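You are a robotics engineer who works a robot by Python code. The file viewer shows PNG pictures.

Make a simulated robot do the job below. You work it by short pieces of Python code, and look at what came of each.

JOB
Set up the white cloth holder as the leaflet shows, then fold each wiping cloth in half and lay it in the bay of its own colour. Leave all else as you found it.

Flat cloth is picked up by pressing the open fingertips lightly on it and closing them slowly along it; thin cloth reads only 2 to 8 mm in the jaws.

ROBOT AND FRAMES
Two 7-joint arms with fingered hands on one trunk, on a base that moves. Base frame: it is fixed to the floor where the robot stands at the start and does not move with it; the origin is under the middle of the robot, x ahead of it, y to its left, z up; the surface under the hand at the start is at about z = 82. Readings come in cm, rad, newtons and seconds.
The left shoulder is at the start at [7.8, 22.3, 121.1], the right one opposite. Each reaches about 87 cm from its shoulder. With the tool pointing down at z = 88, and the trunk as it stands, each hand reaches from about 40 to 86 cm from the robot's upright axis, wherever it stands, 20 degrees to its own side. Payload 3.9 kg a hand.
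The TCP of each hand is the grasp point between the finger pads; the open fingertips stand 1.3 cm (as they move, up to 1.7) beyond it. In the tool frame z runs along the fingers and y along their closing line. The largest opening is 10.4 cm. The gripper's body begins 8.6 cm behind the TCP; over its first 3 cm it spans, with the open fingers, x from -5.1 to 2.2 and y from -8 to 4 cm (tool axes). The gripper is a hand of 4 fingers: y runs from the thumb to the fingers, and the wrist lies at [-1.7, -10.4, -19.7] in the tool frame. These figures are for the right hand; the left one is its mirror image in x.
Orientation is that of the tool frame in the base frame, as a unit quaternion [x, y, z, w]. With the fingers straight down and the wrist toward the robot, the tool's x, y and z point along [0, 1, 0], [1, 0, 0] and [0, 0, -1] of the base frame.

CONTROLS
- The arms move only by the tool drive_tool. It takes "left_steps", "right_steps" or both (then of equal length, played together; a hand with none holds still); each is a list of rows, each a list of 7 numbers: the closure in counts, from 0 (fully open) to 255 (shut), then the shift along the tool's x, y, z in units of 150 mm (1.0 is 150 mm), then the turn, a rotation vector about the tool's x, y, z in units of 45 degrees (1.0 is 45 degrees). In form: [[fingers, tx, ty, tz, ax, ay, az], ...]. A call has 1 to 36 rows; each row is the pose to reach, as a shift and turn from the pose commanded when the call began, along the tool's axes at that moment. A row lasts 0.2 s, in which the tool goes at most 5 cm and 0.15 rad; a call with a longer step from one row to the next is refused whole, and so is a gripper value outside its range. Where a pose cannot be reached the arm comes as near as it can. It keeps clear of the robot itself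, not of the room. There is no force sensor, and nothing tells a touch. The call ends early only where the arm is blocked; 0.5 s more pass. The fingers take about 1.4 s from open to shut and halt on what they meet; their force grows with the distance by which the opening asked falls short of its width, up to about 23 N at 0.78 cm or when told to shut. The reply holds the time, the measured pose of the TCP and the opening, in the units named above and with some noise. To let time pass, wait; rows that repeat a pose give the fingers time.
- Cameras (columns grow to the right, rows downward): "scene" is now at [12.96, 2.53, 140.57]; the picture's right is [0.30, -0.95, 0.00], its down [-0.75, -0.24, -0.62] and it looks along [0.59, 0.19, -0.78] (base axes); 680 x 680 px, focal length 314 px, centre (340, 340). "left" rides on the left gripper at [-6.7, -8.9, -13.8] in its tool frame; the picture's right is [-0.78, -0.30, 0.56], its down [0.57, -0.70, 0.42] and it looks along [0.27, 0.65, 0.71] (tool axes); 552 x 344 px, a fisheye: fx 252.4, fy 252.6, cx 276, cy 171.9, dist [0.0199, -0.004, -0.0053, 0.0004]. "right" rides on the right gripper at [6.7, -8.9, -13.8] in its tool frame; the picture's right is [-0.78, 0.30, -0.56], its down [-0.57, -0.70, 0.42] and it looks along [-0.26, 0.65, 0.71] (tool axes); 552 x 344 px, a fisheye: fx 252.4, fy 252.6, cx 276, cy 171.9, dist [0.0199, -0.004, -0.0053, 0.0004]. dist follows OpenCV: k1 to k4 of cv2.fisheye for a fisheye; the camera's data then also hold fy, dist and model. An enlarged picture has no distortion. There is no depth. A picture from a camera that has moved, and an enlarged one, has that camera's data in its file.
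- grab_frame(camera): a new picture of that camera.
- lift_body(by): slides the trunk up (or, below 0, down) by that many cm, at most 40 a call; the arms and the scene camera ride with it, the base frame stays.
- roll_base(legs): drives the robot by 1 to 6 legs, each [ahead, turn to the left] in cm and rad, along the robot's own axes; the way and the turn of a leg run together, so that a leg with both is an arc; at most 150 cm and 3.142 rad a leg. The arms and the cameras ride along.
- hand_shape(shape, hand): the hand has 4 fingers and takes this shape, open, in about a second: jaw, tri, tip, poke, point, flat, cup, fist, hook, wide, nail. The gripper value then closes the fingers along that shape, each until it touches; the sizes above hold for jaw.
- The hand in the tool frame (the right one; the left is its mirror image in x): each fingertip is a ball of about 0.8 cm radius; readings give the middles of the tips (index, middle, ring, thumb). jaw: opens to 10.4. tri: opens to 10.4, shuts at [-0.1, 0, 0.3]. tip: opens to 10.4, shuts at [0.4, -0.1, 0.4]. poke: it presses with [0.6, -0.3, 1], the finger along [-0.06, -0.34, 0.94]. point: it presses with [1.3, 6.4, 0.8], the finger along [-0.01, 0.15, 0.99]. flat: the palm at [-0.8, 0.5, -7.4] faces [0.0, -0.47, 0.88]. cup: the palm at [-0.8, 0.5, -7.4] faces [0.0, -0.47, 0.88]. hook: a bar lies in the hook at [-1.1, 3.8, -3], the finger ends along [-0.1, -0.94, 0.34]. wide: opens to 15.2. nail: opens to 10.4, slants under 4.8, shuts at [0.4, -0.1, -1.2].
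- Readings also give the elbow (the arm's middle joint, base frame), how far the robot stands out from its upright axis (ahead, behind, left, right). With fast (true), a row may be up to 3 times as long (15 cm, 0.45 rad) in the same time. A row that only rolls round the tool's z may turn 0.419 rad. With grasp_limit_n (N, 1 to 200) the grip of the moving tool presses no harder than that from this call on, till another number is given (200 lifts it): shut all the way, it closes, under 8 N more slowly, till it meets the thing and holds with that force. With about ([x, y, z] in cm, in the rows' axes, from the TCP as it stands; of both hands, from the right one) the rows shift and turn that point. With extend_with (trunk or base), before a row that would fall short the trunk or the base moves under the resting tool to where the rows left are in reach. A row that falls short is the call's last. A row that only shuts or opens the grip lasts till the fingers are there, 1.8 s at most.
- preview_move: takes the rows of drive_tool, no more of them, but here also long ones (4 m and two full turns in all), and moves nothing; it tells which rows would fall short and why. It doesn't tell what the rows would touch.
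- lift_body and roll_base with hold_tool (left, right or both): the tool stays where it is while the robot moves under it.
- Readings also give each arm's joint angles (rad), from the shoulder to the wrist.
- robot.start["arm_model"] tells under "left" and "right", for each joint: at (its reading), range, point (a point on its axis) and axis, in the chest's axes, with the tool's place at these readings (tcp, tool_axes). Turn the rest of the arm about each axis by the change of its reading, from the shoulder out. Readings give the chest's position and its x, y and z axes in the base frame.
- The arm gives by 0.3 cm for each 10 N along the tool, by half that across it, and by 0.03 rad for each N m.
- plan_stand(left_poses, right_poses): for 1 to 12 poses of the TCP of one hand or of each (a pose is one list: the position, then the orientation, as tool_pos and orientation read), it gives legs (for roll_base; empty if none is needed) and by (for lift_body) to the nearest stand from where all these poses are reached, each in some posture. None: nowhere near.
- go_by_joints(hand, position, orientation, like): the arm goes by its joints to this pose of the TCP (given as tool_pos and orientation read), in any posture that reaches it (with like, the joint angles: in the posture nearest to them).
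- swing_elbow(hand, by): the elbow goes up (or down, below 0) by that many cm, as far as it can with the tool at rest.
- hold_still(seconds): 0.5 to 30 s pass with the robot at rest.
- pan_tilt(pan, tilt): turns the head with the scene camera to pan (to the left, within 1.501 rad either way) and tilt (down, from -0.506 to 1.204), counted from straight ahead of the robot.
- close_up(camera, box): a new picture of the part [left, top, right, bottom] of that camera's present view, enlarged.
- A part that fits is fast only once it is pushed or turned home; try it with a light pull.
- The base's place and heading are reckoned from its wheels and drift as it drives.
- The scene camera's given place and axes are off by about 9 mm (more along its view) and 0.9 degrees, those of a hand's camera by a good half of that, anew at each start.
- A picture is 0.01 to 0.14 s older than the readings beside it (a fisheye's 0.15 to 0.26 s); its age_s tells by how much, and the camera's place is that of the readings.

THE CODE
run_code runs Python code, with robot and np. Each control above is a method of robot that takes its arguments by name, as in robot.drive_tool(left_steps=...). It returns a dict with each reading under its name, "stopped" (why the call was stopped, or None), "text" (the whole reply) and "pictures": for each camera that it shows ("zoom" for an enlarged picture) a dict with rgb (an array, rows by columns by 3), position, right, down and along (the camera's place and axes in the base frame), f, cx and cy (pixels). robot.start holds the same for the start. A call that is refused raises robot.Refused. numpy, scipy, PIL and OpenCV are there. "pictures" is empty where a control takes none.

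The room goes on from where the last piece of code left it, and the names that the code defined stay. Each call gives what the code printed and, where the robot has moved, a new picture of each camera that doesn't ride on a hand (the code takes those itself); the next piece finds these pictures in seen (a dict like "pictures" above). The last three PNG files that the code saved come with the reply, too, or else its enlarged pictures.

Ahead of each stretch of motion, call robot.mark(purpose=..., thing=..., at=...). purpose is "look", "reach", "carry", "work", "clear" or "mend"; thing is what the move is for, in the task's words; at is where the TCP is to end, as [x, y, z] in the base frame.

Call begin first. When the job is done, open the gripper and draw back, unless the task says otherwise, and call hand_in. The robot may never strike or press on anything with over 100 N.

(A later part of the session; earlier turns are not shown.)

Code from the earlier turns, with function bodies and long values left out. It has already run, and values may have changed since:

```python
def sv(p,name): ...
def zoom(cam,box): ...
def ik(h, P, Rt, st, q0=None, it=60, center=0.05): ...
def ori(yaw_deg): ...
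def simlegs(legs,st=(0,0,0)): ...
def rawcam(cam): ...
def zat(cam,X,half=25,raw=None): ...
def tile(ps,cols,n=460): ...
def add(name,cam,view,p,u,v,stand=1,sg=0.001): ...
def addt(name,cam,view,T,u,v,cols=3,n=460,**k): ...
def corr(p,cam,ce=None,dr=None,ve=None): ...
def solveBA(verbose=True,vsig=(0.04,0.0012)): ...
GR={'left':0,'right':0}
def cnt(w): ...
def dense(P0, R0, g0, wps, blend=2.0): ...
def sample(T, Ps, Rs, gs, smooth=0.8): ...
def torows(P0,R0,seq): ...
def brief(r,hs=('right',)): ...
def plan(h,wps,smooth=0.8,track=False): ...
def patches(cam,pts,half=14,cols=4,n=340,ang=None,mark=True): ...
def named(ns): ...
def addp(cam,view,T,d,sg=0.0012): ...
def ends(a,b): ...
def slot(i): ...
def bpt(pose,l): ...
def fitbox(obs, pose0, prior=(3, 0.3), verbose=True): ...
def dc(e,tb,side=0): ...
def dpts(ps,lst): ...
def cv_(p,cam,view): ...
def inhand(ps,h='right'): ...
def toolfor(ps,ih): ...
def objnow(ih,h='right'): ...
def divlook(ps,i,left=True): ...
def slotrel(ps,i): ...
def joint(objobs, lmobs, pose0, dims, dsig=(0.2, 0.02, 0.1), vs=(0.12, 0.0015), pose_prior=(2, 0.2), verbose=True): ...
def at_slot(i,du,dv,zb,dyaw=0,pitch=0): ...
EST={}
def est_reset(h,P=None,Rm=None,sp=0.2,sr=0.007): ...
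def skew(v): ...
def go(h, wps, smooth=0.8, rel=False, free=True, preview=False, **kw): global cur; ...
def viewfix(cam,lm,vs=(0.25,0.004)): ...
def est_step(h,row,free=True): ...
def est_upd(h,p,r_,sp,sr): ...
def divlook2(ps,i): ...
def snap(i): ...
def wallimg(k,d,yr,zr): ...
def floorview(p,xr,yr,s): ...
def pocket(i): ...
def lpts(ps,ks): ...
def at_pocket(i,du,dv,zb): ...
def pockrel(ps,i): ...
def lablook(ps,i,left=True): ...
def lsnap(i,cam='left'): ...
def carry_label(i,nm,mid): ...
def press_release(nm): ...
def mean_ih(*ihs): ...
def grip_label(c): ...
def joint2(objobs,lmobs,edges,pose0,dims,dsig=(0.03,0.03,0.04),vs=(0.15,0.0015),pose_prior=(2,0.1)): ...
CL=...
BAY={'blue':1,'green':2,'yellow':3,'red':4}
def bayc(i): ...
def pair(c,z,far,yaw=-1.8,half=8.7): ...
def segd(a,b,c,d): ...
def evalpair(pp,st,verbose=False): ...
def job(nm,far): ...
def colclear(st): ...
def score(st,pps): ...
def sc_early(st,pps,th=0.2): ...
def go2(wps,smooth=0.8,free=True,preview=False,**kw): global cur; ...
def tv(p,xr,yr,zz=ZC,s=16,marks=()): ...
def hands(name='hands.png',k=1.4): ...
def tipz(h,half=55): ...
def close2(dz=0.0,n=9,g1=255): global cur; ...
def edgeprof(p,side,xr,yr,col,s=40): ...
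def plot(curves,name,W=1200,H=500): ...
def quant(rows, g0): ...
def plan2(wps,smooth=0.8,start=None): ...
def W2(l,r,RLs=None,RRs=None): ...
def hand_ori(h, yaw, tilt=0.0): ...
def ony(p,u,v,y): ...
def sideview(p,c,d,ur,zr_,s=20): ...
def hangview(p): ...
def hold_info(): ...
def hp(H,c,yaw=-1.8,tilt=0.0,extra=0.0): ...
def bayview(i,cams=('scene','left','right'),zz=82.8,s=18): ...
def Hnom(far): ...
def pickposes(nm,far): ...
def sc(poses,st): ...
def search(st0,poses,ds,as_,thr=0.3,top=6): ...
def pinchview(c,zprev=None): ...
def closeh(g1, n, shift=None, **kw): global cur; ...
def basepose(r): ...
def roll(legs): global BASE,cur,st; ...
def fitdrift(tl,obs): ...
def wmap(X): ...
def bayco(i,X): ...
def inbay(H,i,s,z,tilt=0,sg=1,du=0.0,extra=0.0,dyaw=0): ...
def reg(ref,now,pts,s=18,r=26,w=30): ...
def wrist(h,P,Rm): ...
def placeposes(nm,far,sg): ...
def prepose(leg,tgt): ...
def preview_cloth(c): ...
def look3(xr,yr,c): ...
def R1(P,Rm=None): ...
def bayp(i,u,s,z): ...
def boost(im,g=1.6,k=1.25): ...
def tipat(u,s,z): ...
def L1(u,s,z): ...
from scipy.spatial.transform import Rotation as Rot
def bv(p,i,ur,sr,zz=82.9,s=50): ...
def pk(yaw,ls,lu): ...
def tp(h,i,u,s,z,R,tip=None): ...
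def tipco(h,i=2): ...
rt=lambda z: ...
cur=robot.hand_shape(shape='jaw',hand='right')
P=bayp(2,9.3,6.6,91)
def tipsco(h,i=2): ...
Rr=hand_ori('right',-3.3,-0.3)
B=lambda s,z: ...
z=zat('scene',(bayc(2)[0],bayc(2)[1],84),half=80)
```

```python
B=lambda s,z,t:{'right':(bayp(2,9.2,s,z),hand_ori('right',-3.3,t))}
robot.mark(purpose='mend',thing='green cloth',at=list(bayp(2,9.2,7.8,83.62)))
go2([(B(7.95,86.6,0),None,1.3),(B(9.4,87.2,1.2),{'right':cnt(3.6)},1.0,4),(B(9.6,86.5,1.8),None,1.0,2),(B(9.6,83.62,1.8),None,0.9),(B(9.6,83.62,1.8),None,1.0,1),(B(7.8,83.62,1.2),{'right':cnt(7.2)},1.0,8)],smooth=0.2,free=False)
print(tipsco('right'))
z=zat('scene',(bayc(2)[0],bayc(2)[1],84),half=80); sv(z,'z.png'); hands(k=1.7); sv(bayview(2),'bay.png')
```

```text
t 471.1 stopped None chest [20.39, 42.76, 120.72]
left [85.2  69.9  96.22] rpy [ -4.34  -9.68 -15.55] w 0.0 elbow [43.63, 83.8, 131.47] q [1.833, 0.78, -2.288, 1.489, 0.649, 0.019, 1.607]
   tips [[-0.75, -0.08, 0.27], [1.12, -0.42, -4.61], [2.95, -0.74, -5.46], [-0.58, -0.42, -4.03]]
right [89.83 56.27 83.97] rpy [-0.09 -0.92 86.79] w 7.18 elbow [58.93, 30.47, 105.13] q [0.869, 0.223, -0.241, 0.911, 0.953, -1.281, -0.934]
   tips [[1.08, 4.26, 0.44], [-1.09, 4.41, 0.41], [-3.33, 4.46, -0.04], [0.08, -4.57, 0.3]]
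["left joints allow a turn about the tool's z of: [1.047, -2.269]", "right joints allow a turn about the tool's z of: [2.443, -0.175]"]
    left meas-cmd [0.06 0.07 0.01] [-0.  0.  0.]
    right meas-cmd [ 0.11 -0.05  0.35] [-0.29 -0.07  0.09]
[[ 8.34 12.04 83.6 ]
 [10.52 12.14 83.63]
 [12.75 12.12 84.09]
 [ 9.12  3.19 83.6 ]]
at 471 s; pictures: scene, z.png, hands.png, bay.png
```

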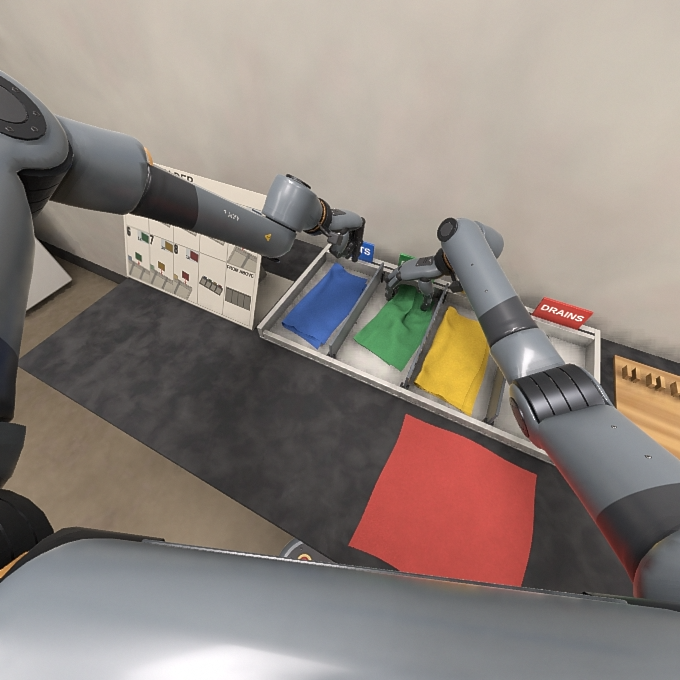

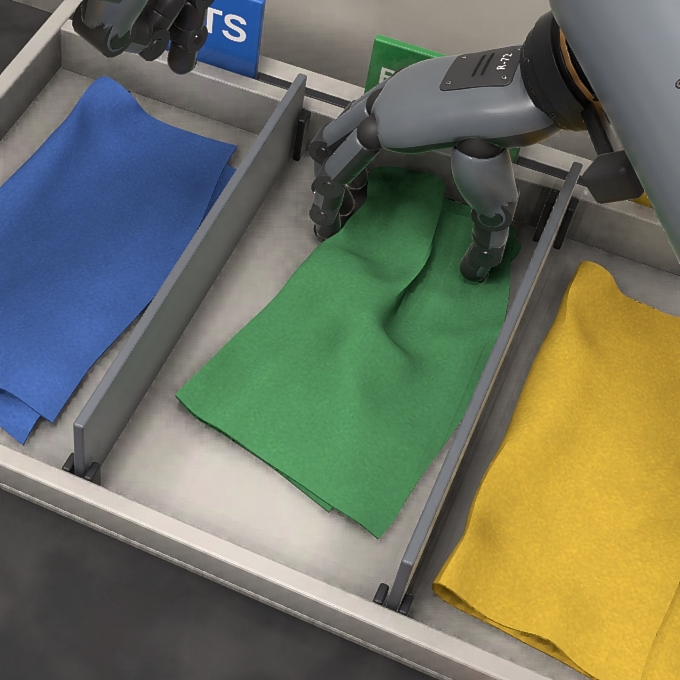

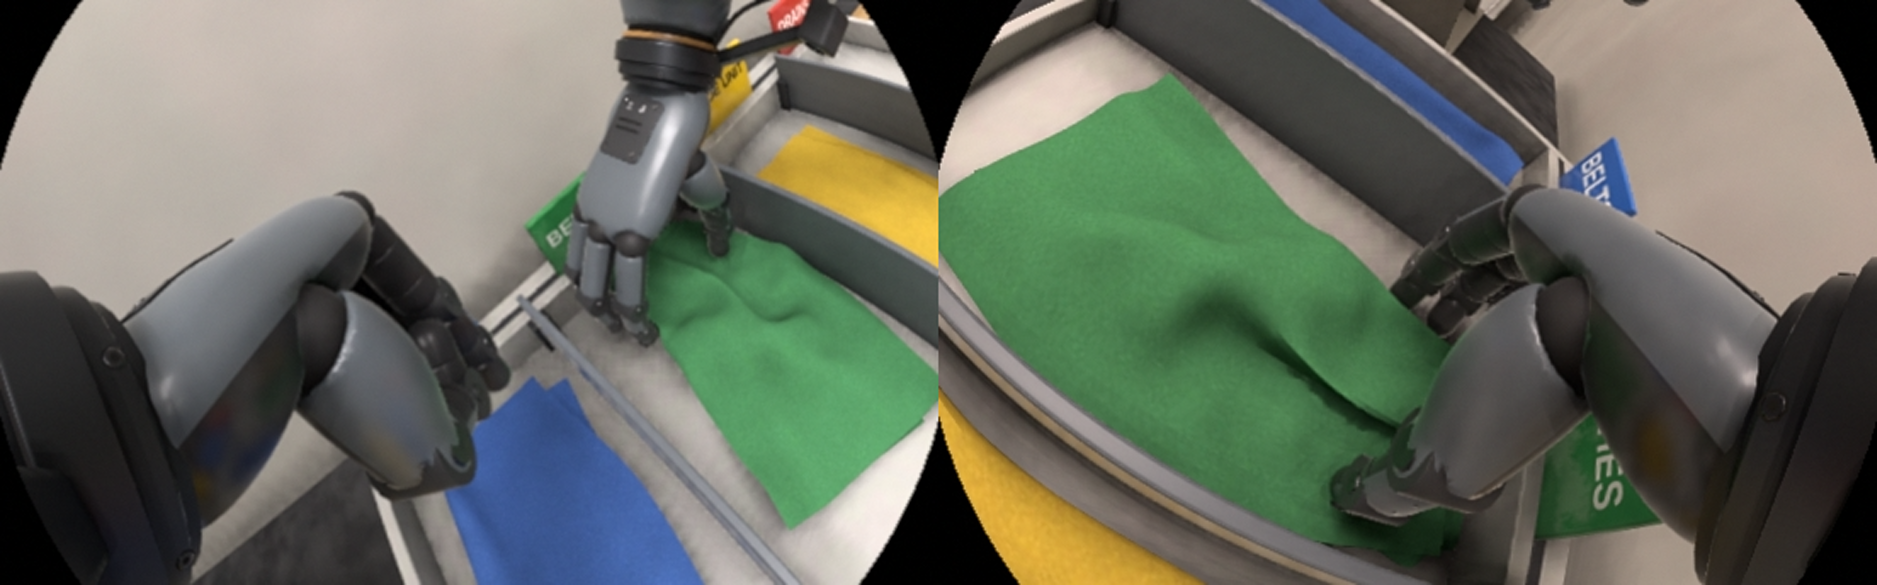

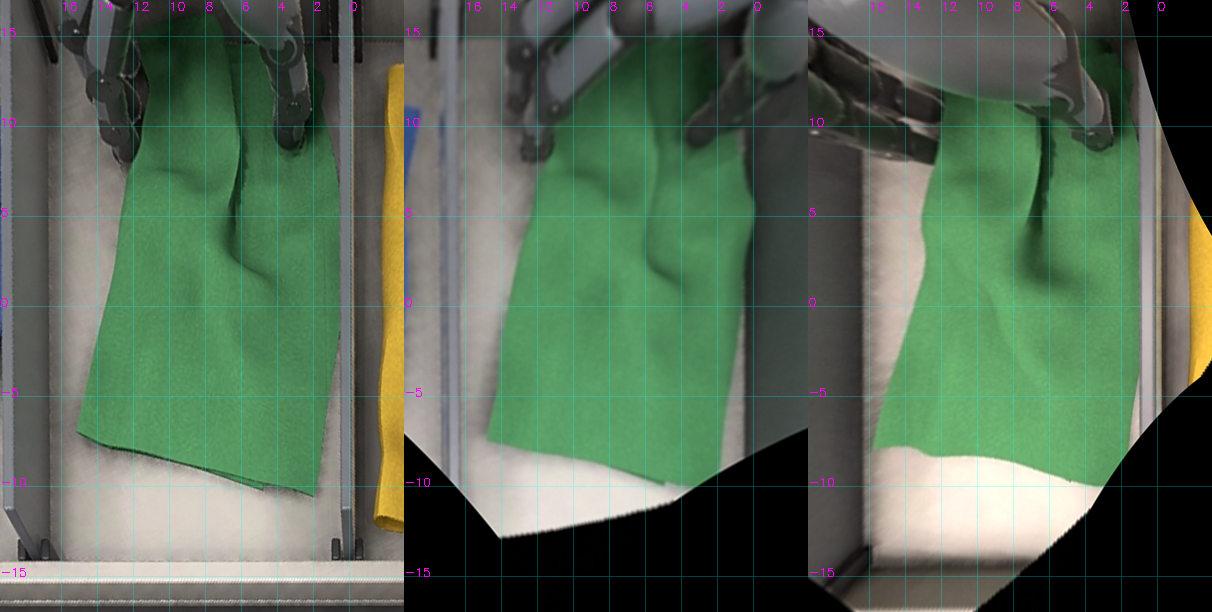

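```python
B2=lambda u,s,z,t:{'right':(bayp(2,u,s,z),hand_ori('right',-3.3,t))}
robot.mark(purpose='mend',thing='green cloth',at=list(bayp(2,-3.5,8.2,88)))
go2([(B2(9.2,7.8,86.6,1.2),None,1.3),(B2(6,8,88.5,1),None,2.5),(B2(-3.5,8.2,88,0.6),None,3)],smooth=0.5)
print(tipsco('right'))
z=zat('scene',(bayc(2)[0],bayc(2)[1],84),half=80); sv(z,'z.png'); hands(k=1.7); sv(bayview(2),'bay.png')
```

```text
t 474.2 stopped None chest [20.43, 42.79, 120.78]
left [85.16 69.9  96.23] rpy [ -4.35  -9.68 -15.39] w 0.0 elbow [43.23, 83.16, 131.6] q [1.834, 0.784, -2.288, 1.494, 0.649, 0.017, 1.609]
   tips [[-0.75, -0.08, 0.27], [1.12, -0.42, -4.61], [2.95, -0.74, -5.46], [-0.58, -0.42, -4.03]]
right [77.08 57.23 88.2 ] rpy [ 0.25 -0.57 86.68] w 7.04 elbow [51.62, 26.15, 97.17] q [0.489, 0.209, -0.314, 1.677, 0.78, -1.494, -0.574]
   tips [[1.08, 4.26, 0.44], [-1.09, 4.41, 0.41], [-3.33, 4.46, -0.04], [0.05, -4.4, 0.28]]
["left joints allow a turn about the tool's z of: [1.047, -2.269]", "right joints allow a turn about the tool's z of: [1.396, -2.094]"]
    left meas-cmd [0.02 0.07 0.02] [-0.01  0.01  0.16]
    right meas-cmd [0.05 0.11 0.2 ] [-0.02  0.25 -0.02]
[[-4.43 12.6  87.81]
 [-2.25 12.69 87.83]
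 [-0.01 12.68 88.27]
 [-3.63  3.91 87.88]]
at 474 s; pictures: scene, z.png, hands.png, bay.png
```

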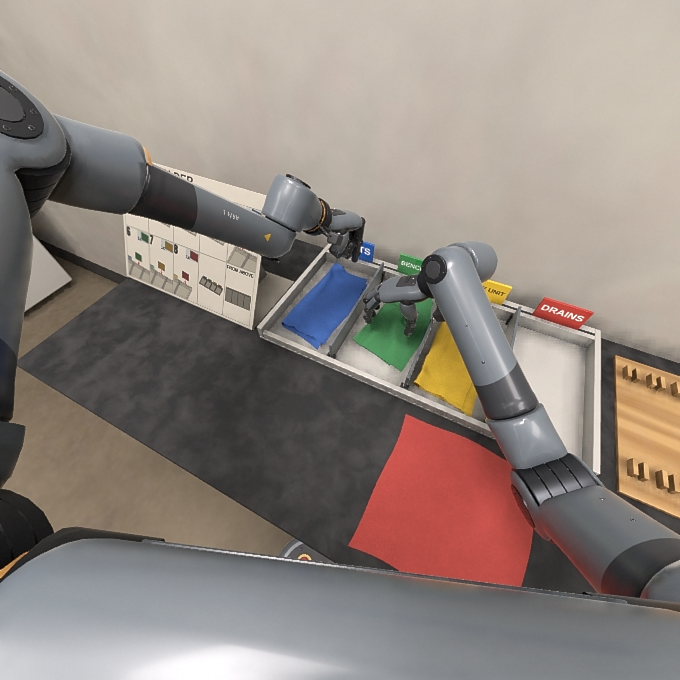

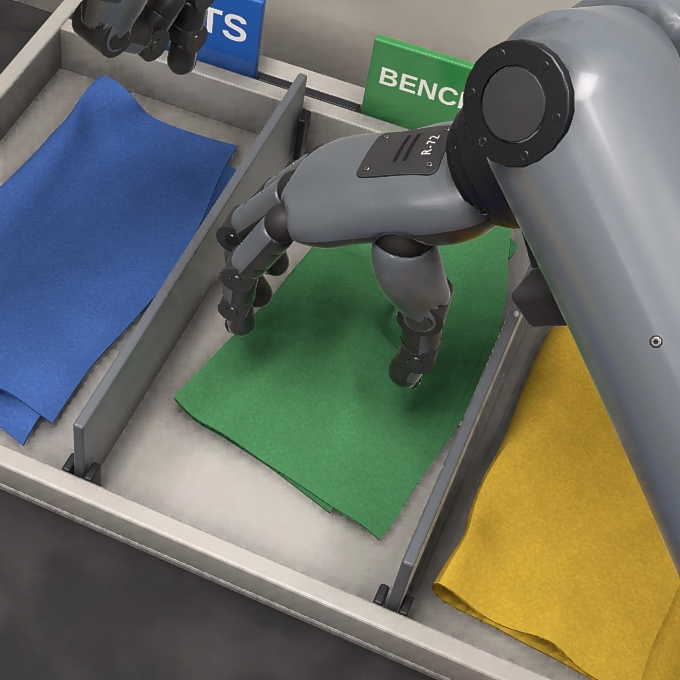

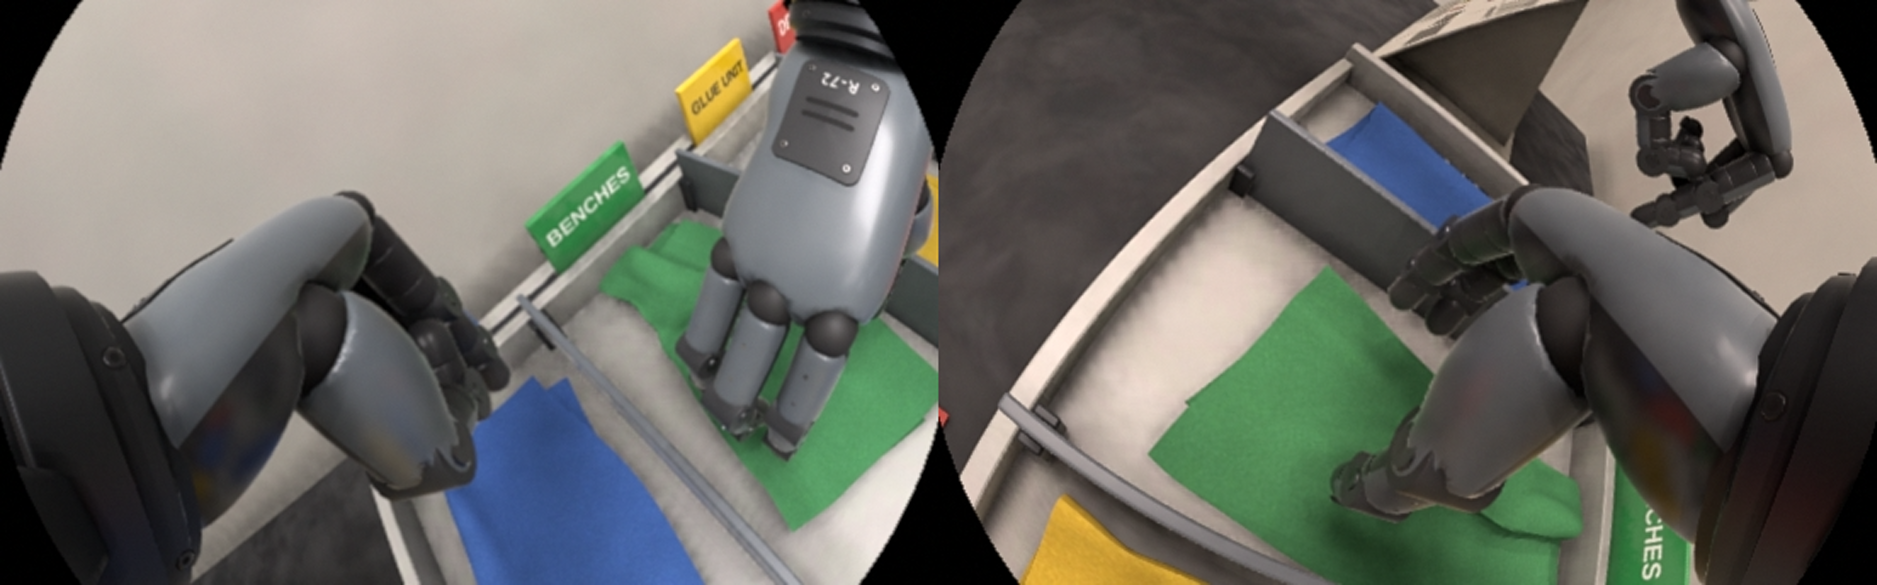

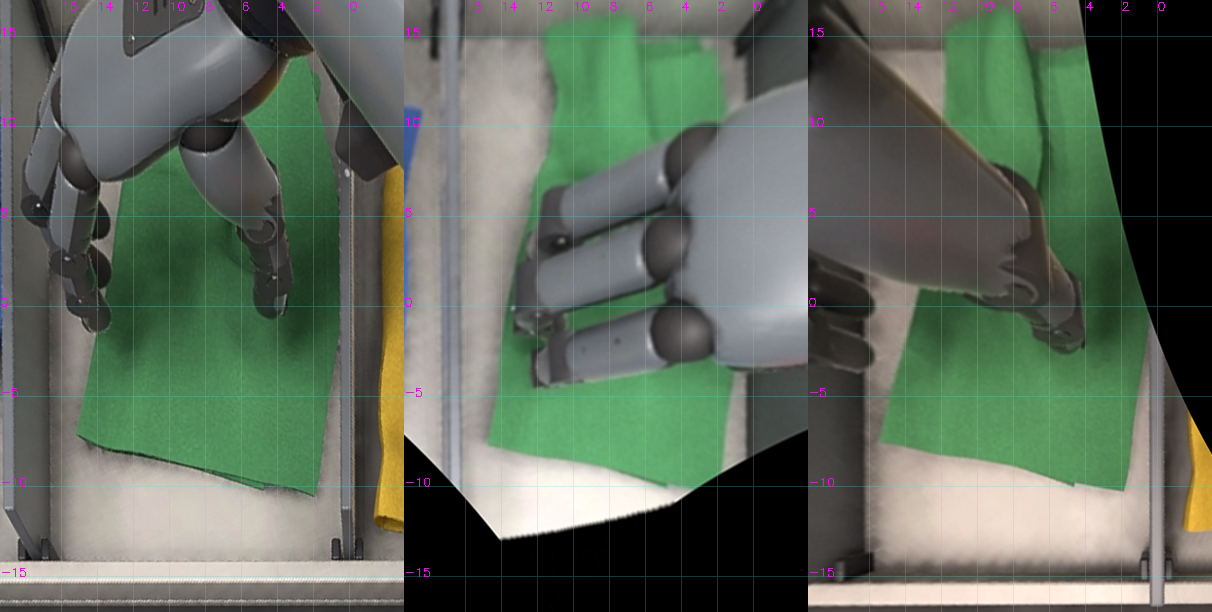

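```python
B3=lambda u,s,z,t,y:{'right':(bayp(2,u,s,z),hand_ori('right',-3.3+y,t))}
robot.mark(purpose='mend',thing='green cloth',at=list(bayp(2,-6.6,8.5,83.58)))
go2([(B3(-3.3,8.3,85,1.2,-4),{'right':cnt(4.8)},1.0,4),(B3(-3.3,8.3,83.55,1.2,-4),None,0.8),(B3(-3.3,8.3,83.55,1.2,-4),None,1.0,1),(B3(-6.6,8.6,83.55,1.2,3),None,0.55)],smooth=0.2,free=False)
print(tipsco('right'))
z=zat('scene',(bayc(2)[0],bayc(2)[1],84),half=80); sv(z,'z.png'); hands(k=1.7); sv(bayview(2),'bay.png')
```

```text
t 477.5 stopped None chest [20.37, 42.8, 120.84]
left [85.04 69.9  96.23] rpy [ -4.34  -9.68 -15.55] w 0.0 elbow [43.45, 83.71, 131.42] q [1.834, 0.782, -2.288, 1.492, 0.649, 0.017, 1.609]
   tips [[-0.75, -0.08, 0.27], [1.12, -0.42, -4.61], [2.95, -0.74, -5.46], [-0.58, -0.42, -4.03]]
right [74.17 57.76 83.98] rpy [-0.11 -0.57 89.89] w 4.89 elbow [49.46, 24.83, 95.74] q [0.408, 0.222, -0.396, 1.689, 0.78, -1.412, -0.616]
   tips [[1.0, 3.25, 0.44], [-1.12, 3.25, 0.39], [-3.16, 3.2, -0.03], [0.02, -3.27, 0.25]]
["left joints allow a turn about the tool's z of: [1.047, -2.269]", "right joints allow a turn about the tool's z of: [1.222, -1.92]"]
    left meas-cmd [-0.1   0.06  0.01] [ 0.   -0.   -0.04]
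    right meas-cmd [0.22 0.14 0.43] [-0.63 -0.11  0.18]
[[-7.48 11.97 83.57]
 [-5.36 12.03 83.62]
 [-3.32 12.04 84.05]
 [-6.31  5.48 83.7 ]]
at 477 s; pictures: scene, z.png, hands.png, bay.png
```

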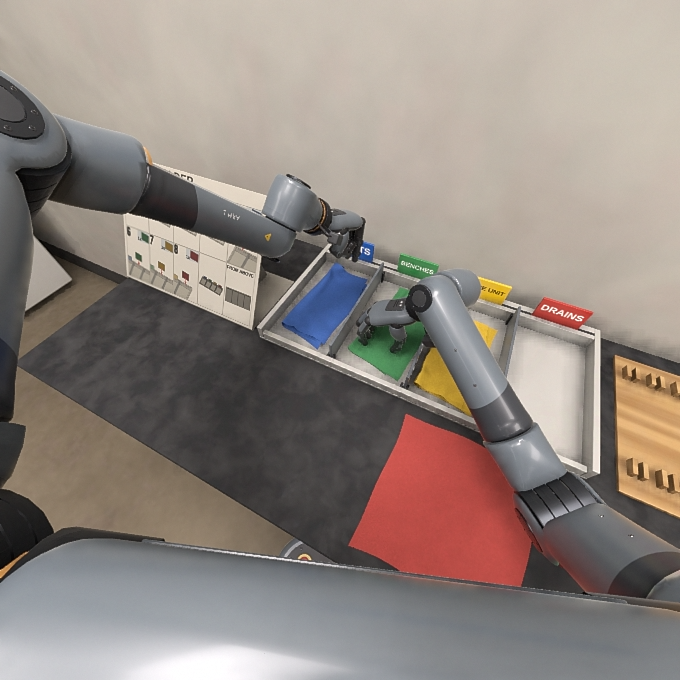

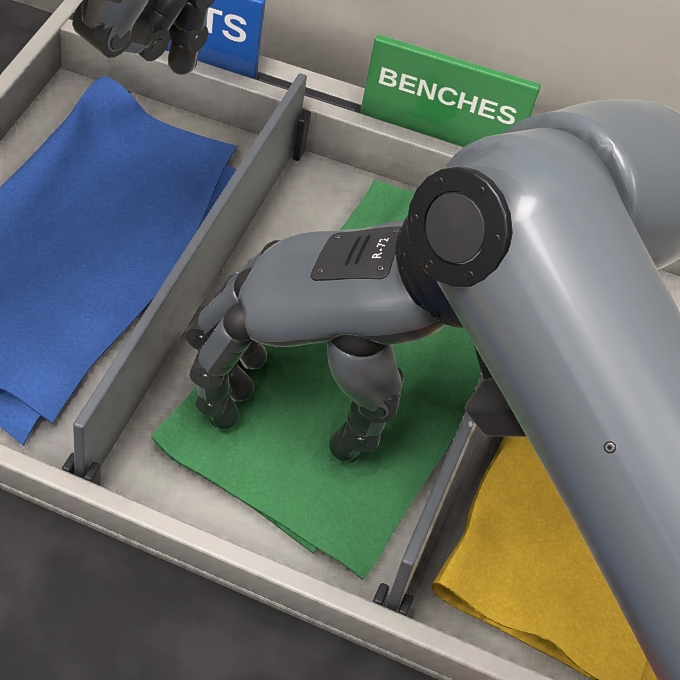

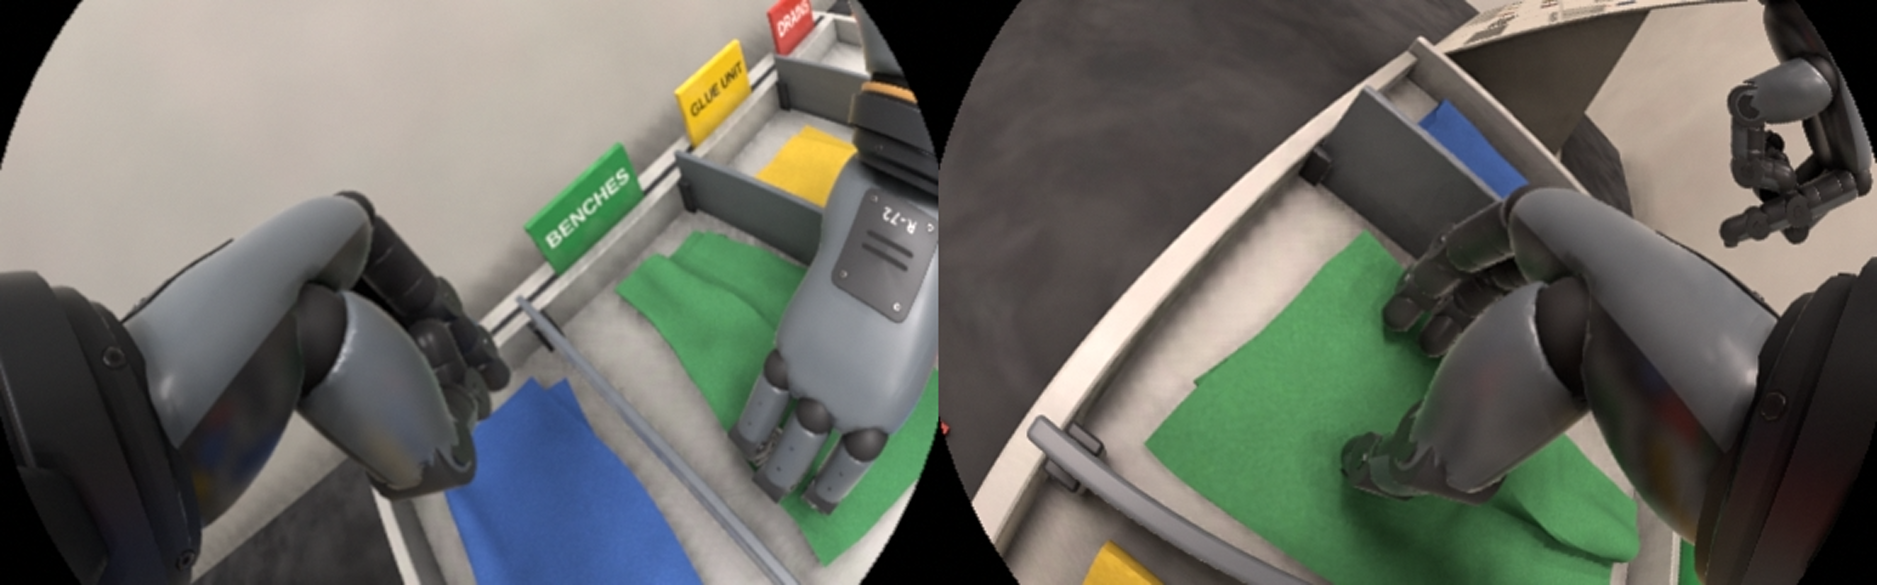

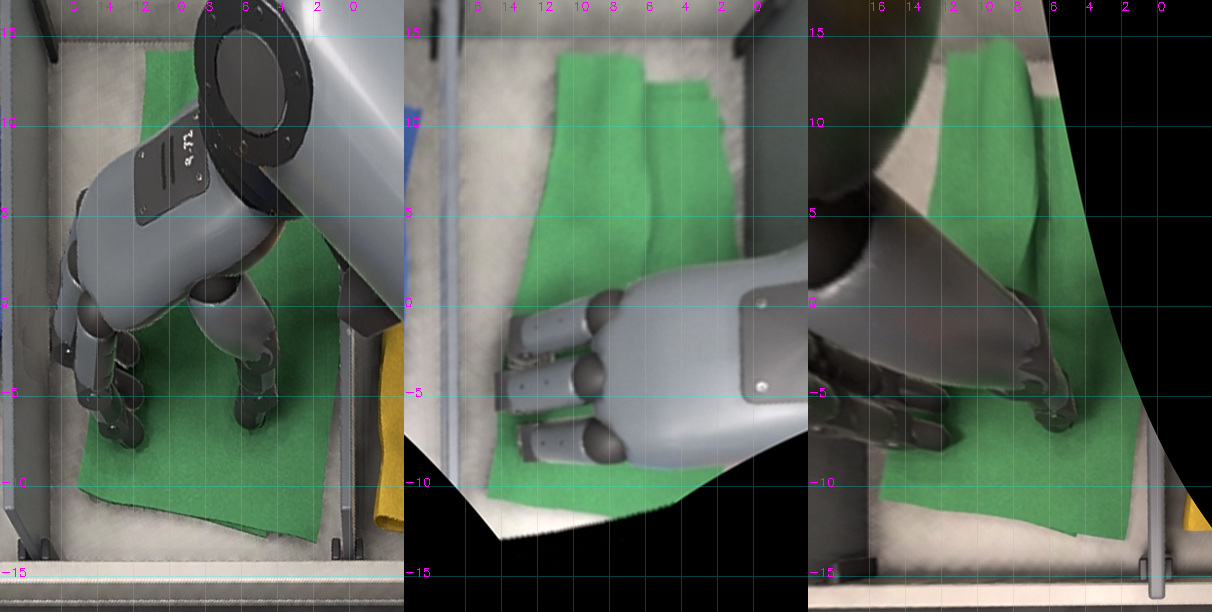

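```python
print(CL, BAY)
import time; t0=time.time()
b0=basepose(cur)
res=search(tuple(b0),pickposes('red','right'),[-16,-20,-24,-28],[-0.3,-0.15,0,0.15,0.3],0.2,top=20)
for r in res: print(r)
print(time.time()-t0)
```

```text
{'green': array([46.85,  5.8 ]), 'red': array([47.8, 34.8]), 'blue': array([48.7, 63.8]), 'yellow': array([49.6, 92.8])} {'blue': 1, 'green': 2, 'yellow': 3, 'red': 4}
(16, -16, 0, np.float64(0.26), array([ 5.26, 37.55,  0.33]))
(20, -20, 0, np.float64(0.39), array([ 1.48, 36.24,  0.33]))
(23.75, -20, -0.15, np.float64(0.29), array([ 1.06, 37.67,  0.18]))
(23.75, -20, 0.15, np.float64(0.3), array([ 2.04, 34.85,  0.48]))
(24, -24, 0, np.float64(0.52), array([-2.3 , 34.92,  0.33]))
(27.5, -20, 0.3, np.float64(0.21), array([ 2.74, 33.52,  0.63]))
(27.75, -24, -0.15, np.float64(0.42), array([-2.81, 36.65,  0.18]))
(27.75, -24, 0.15, np.float64(0.44), array([-1.63, 33.26,  0.48]))
(28, -28, 0, np.float64(0.62), array([-6.08, 33.61,  0.33]))
(31.5, -24, -0.3, np.float64(0.32), array([-3.13, 38.42,  0.03]))
(31.5, -24, 0.3, np.float64(0.34), array([-0.79, 31.67,  0.63]))
(31.75, -28, -0.15, np.float64(0.56), array([-6.67, 35.62,  0.18]))
(31.75, -28, 0.15, np.float64(0.6), array([-5.29, 31.66,  0.48]))
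(35.5, -28, -0.3, np.float64(0.46), array([-7.05, 37.69,  0.03]))
(35.5, -28, 0.3, np.float64(0.48), array([-4.32, 29.81,  0.63]))
0.745326042175293
at 477 s; pictures: none, as the robot has not moved
```

```python
for d,a in [(-20,0),(-24,0),(-24,-0.15),(-24,0.15),(-28,-0.3),(-24,-0.3)]:
    s1=simlegs([(d,a)],tuple(b0))
    for sg in (1,-1):
        r=search(tuple(s1),placeposes('red','right',sg),[14,18,22,26],[-0.75,-0.6,-0.45,-0.3,-0.15,0],0.2,top=50)
        r=sorted(r,key=lambda x:-x[3])[:3]
        print((d,a),sg,[(x[1],x[2],float(x[3])) for x in r])
```

```text
(-20, 0) 1 [(26, -0.3, 0.46), (26, -0.45, 0.46), (22, -0.3, 0.42)]
(-20, 0) -1 [(26, -0.3, 0.53), (22, -0.3, 0.5), (22, -0.45, 0.49)]
(-24, 0) 1 [(26, -0.3, 0.43), (26, -0.15, 0.27), (22, -0.15, 0.2)]
(-24, 0) -1 [(26, -0.3, 0.5), (26, -0.45, 0.47), (22, -0.3, 0.46)]
(-24, -0.15) 1 [(26, -0.15, 0.43), (26, 0, 0.28)]
(-24, -0.15) -1 [(26, -0.15, 0.5), (26, -0.3, 0.48), (22, -0.15, 0.46)]
(-24, 0.15) 1 [(26, -0.45, 0.43), (26, -0.3, 0.27), (22, -0.3, 0.21)]
(-24, 0.15) -1 [(26, -0.45, 0.5), (22, -0.45, 0.47), (26, -0.6, 0.47)]
(-28, -0.3) 1 []
(-28, -0.3) -1 [(26, 0, 0.46)]
(-24, -0.3) 1 [(26, 0, 0.43)]
(-24, -0.3) -1 [(26, 0, 0.5), (26, -0.15, 0.49), (22, 0, 0.46)]
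at 477 s; pictures: none, as the robot has not moved
```

```python
leg=(-22,0.0)
cR=wmap(np.array([47.8,34.8,0]))
d_=np.array([np.cos(np.radians(-3.0)),np.sin(np.radians(-3.0)),0])
tgt={'left':(cR-8.7*d_+[0,0,95],hand_ori('left',-3.0,1.0)),'right':(cR+8.3*d_+[0,0,95],hand_ori('right',-3.0,-0.1))}
BASE=basepose(cur)
pp=prepose(leg,tgt); print(pp['left'][0],pp['right'][0])
robot.mark(purpose='clear',thing='green cloth',at=list(pp['right'][0]))
cur=robot.hand_shape(shape='jaw',hand='left'); GR['left']=0; print(cur['left_fingertips'])
PR,RR_=EST['right'][:2]; PL,RL_=EST['left'][:2]
wps=[({'right':(PR+[0,0,2.6],RR_),'left':(PL+[-2,0,0.5],RL_)},None,1.3),
     ({'right':(PR+[0.5,-1,9.5],RR_),'left':(np.array([77,69,98.]),ori(-32))},None,3.5),
     ({'right':(pp['right'][0]+[0,3,1],pp['right'][1]),'left':(np.array([65,60,97.]),ori(-62))},{'left':cnt(8.6),'right':cnt(6.2)},4),
     (pp,{'left':cnt(7.0),'right':cnt(7.0)},4)]
seq=go2(wps,preview=True)
```

```text
[60.11 42.82 95.  ] [77.09 41.93 95.  ]
[[-1.28, 5.49, 0.35], [1.11, 5.25, 0.45], [3.33, 5.03, 0.24], [-0.01, -5.66, 0.13]]
17 every row is in reach
left fingertips at the last pose, as now bent (base frame): [[58.6, 37.3, 94.8], [60.9, 36.9, 94.8], [63.2, 37.1, 95.0], [60.4, 48.8, 94.9]]
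right fingertips at the last pose, as now bent (base frame): [[76.3, 45.2, 94.7], [78.4, 45.1, 94.7], [80.5, 45.0, 95.1], [77.0, 38.7, 94.8]]
at 479 s; pictures: scene
```

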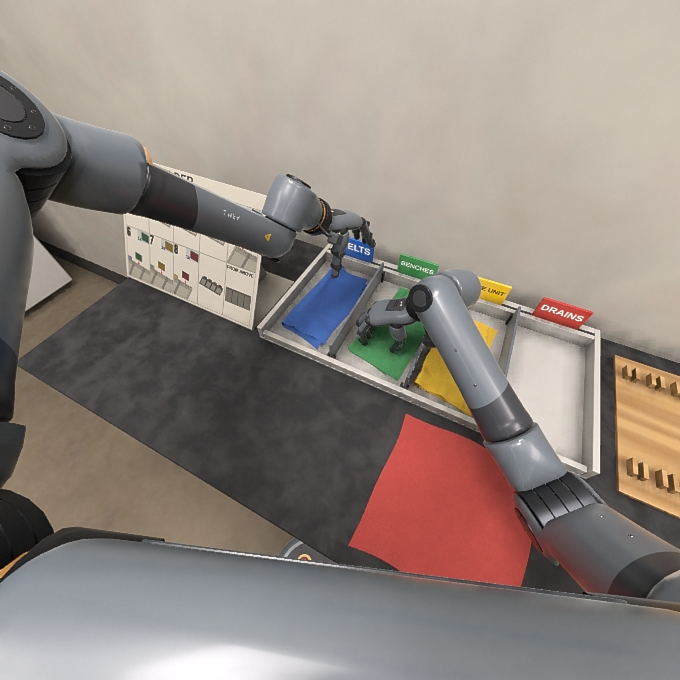

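```python
robot.mark(purpose='reach',thing='red cloth',at=list(tgt['right'][0]))
go2(wps,smooth=0.7)
z=zat('scene',(bayc(2)[0],bayc(2)[1],84),half=110); sv(z,'z.png'); sv(bayview(2),'bay.png')
```

```text
t 482.5 stopped None chest [20.38, 42.77, 120.72]
left [60.   42.91 95.01] rpy [  0.02  -0.69 -93.21] w 7.07 elbow [46.08, 74.87, 136.64] q [2.082, 0.525, -2.236, 1.883, 0.215, 0.41, 1.316]
   tips [[-1.05, 4.34, 0.42], [1.12, 4.17, 0.48], [3.27, 4.28, 0.11], [0.05, -4.28, 0.28]]
right [77.19 41.96 94.96] rpy [-0.12  0.23 87.36] w 6.98 elbow [50.82, 17.38, 97.65] q [0.356, 0.449, -0.033, 1.976, 1.049, -1.749, -0.618]
   tips [[1.11, 4.32, 0.46], [-1.13, 4.29, 0.37], [-3.22, 4.32, 0.0], [0.07, -4.3, 0.32]]
["left joints allow a turn about the tool's z of: [1.396, -2.618]", "right joints allow a turn about the tool's z of: [1.222, -2.793]"]
    left meas-cmd [-0.11  0.09  0.01] [ 0.31 -0.04 -0.21]
    right meas-cmd [ 0.1   0.03 -0.04] [-0.13 -0.11  0.36]
at 482 s; pictures: scene, z.png, bay.png
```

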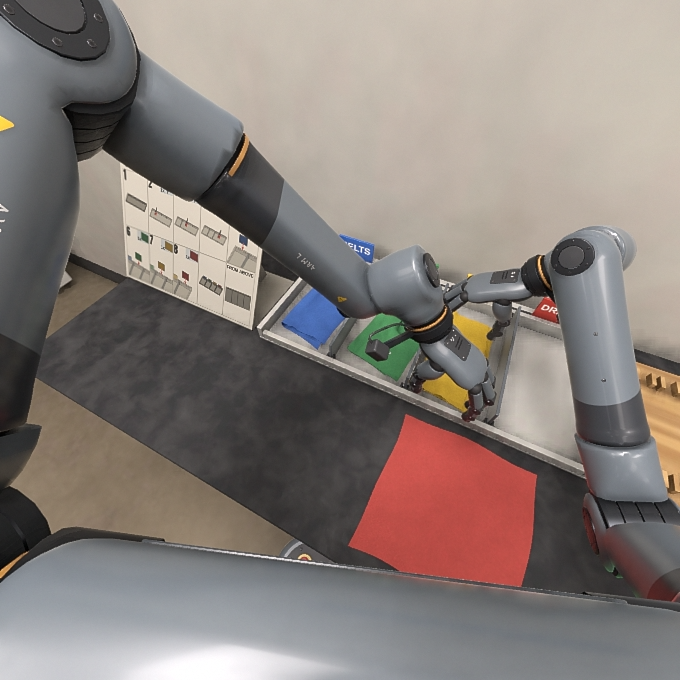

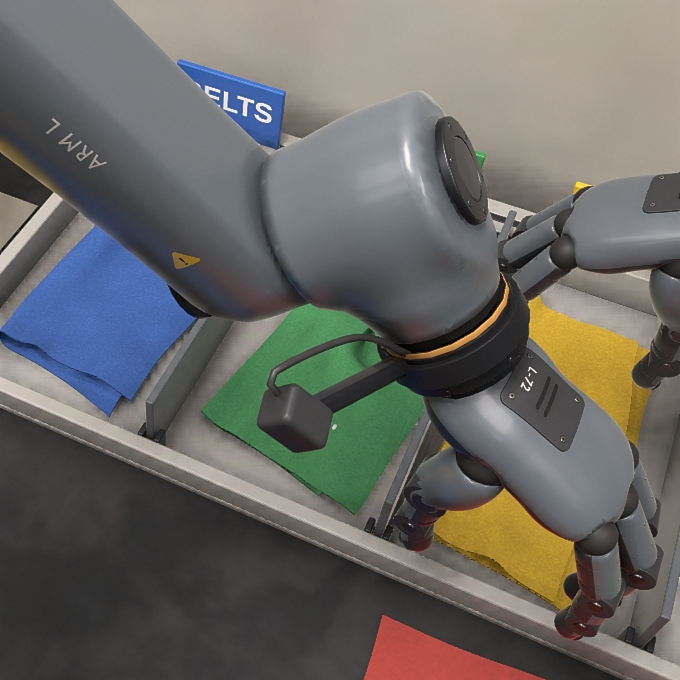

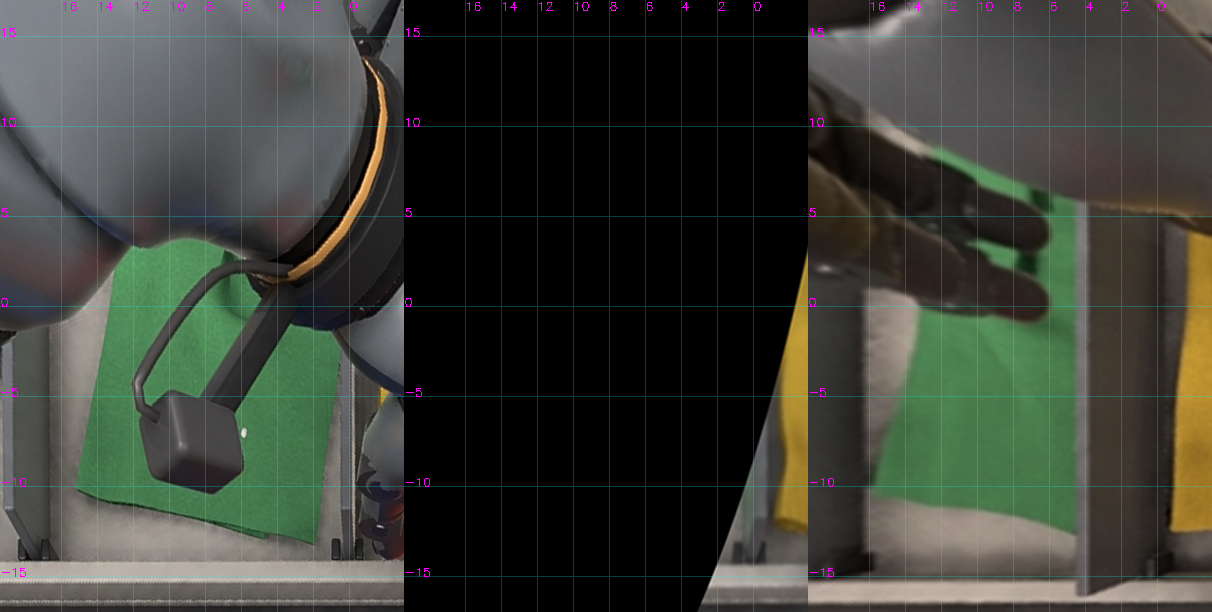

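```python
sv(zoom('scene',[570,520,670,620]),'a.png')
robot.mark(purpose='reach',thing='red cloth',at=list(tgt['right'][0]))
roll([leg])
preview_cloth(cR); hands()
```

```text
t 484.6 stopped None chest [-0.28, 35.67, 120.78]
left [39.26 35.59 95.08] rpy [  0.02  -0.8  -92.98] w 6.98 elbow [25.53, 67.54, 136.71] q [2.082, 0.527, -2.238, 1.883, 0.215, 0.41, 1.316]
   tips [[-1.05, 4.34, 0.42], [1.09, 4.33, 0.39], [3.27, 4.28, 0.11], [0.02, -4.34, 0.33]]
right [56.32 34.79 95.04] rpy [-0.12  0.23 87.36] w 6.98 elbow [30.31, 10.21, 97.71] q [0.356, 0.449, -0.033, 1.976, 1.049, -1.749, -0.618]
   tips [[1.11, 4.32, 0.46], [-1.13, 4.29, 0.37], [-3.22, 4.32, 0.0], [-0.05, -4.34, 0.32]]
base [-0.28 35.67  0.34] planned [-0.41 35.58  0.33]
   left meas-pred [-0.16 -0.18  0.1 ]
   right meas-pred [-0.15 -0.07  0.05]
at 485 s; pictures: scene, a.png, top.png, hands.png
```

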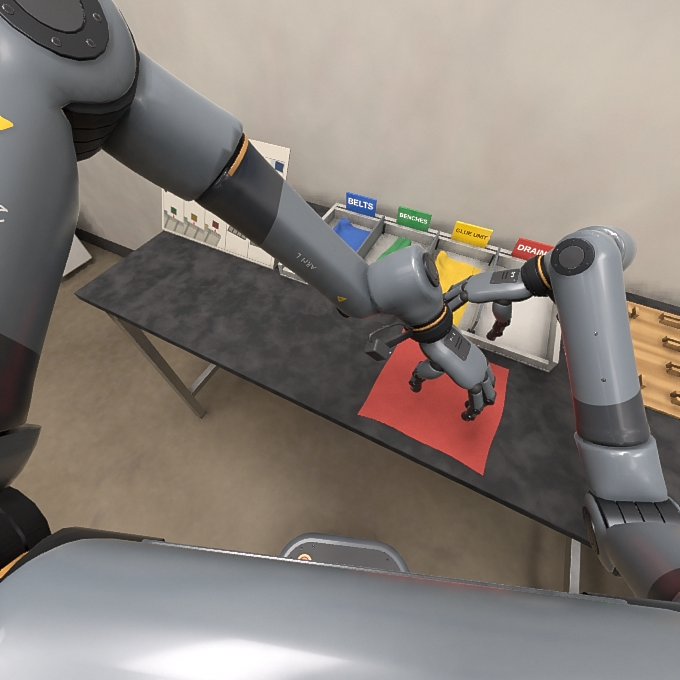

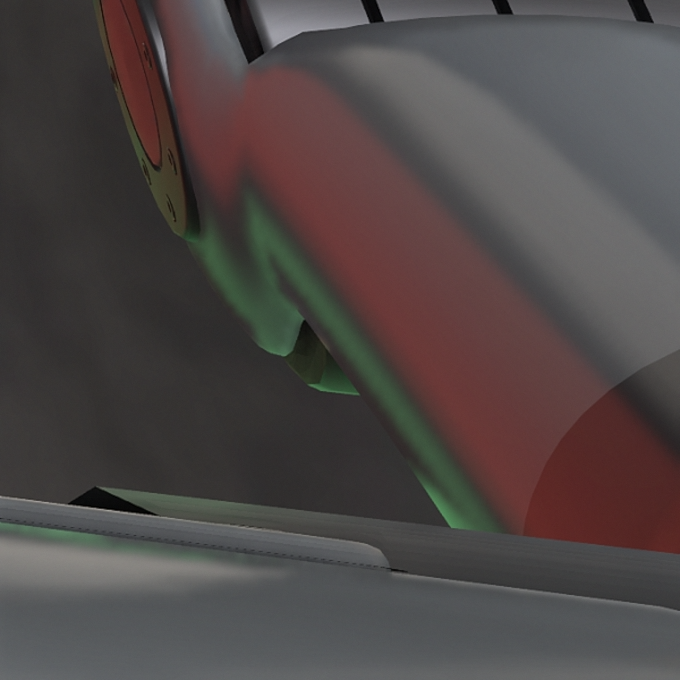

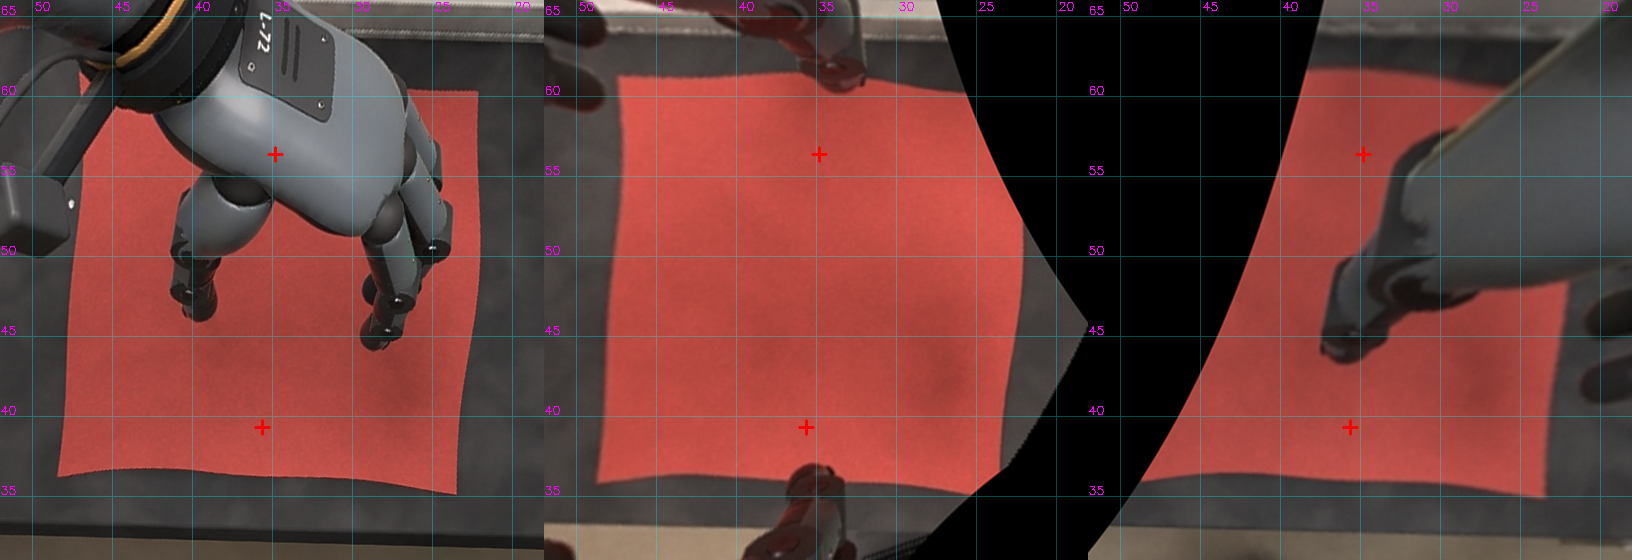

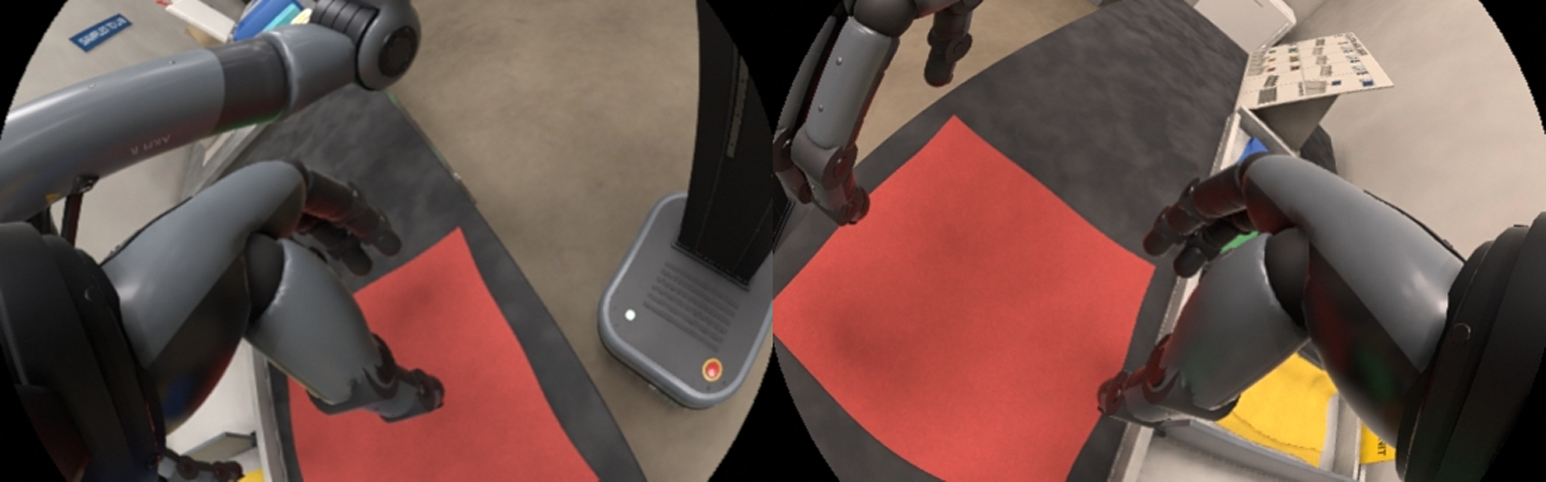

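```python
Ln=np.array([39.9,35.75,0]); Rf=np.array([57.0,34.68,0])
RLp=hand_ori('left',-3.4,1.0); RRp=hand_ori('right',-3.4,0.3)
W=lambda z:{'left':(Ln+[0,0,z],RLp),'right':(Rf+[0,0,z],RRp)}
robot.mark(purpose='reach',thing='red cloth',at=list(Rf+[0,0,83.05]))
go2([(W(85.5),None,3),(W(83.05),None,0.8)],smooth=0.4,free=False)
def tipsw(h):
    R=Rot.from_quat(cur[h+'_orientation']).as_matrix(); return np.array([np.array(cur[h+'_tool_pos'])+R@np.array(t) for t in cur[h+'_fingertips']])
print(tipsw('left')); print(tipsw('right'))
pinchview(cR)
```

```text
t 486.3 stopped None chest [-0.23, 35.71, 120.79]
left [39.99 35.84 83.24] rpy [ -0.32  -0.93 -93.43] w 6.97 elbow [28.83, 67.46, 126.92] q [1.775, 0.382, -2.255, 1.684, 0.187, 0.323, 1.173]
   tips [[-1.05, 4.34, 0.42], [1.09, 4.33, 0.39], [3.27, 4.28, 0.11], [0.02, -4.34, 0.33]]
right [57.07 34.79 83.27] rpy [ 0.12 -0.34 86.91] w 6.96 elbow [26.77, 9.66, 95.72] q [0.236, 0.417, -0.126, 1.792, 0.969, -1.504, -0.813]
   tips [[1.11, 4.32, 0.46], [-1.1, 4.27, 0.29], [-3.22, 4.32, 0.0], [-0.05, -4.34, 0.32]]
["left joints allow a turn about the tool's z of: [1.396, -2.443]", "right joints allow a turn about the tool's z of: [1.222, -2.793]"]
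    left meas-cmd [0.09 0.09 0.19] [ 0.09  0.31 -0.04]
    right meas-cmd [0.07 0.11 0.22] [0.05 0.12 0.31]
[[38.68 31.56 82.9 ]
 [40.82 31.45 82.91]
 [43.   31.37 83.18]
 [40.27 40.17 82.84]]
[[56.19 39.17 82.84]
 [58.4  39.   83.  ]
 [60.52 38.93 83.29]
 [56.89 30.46 82.92]]
at 486 s; pictures: scene, top.png, tips.png
```

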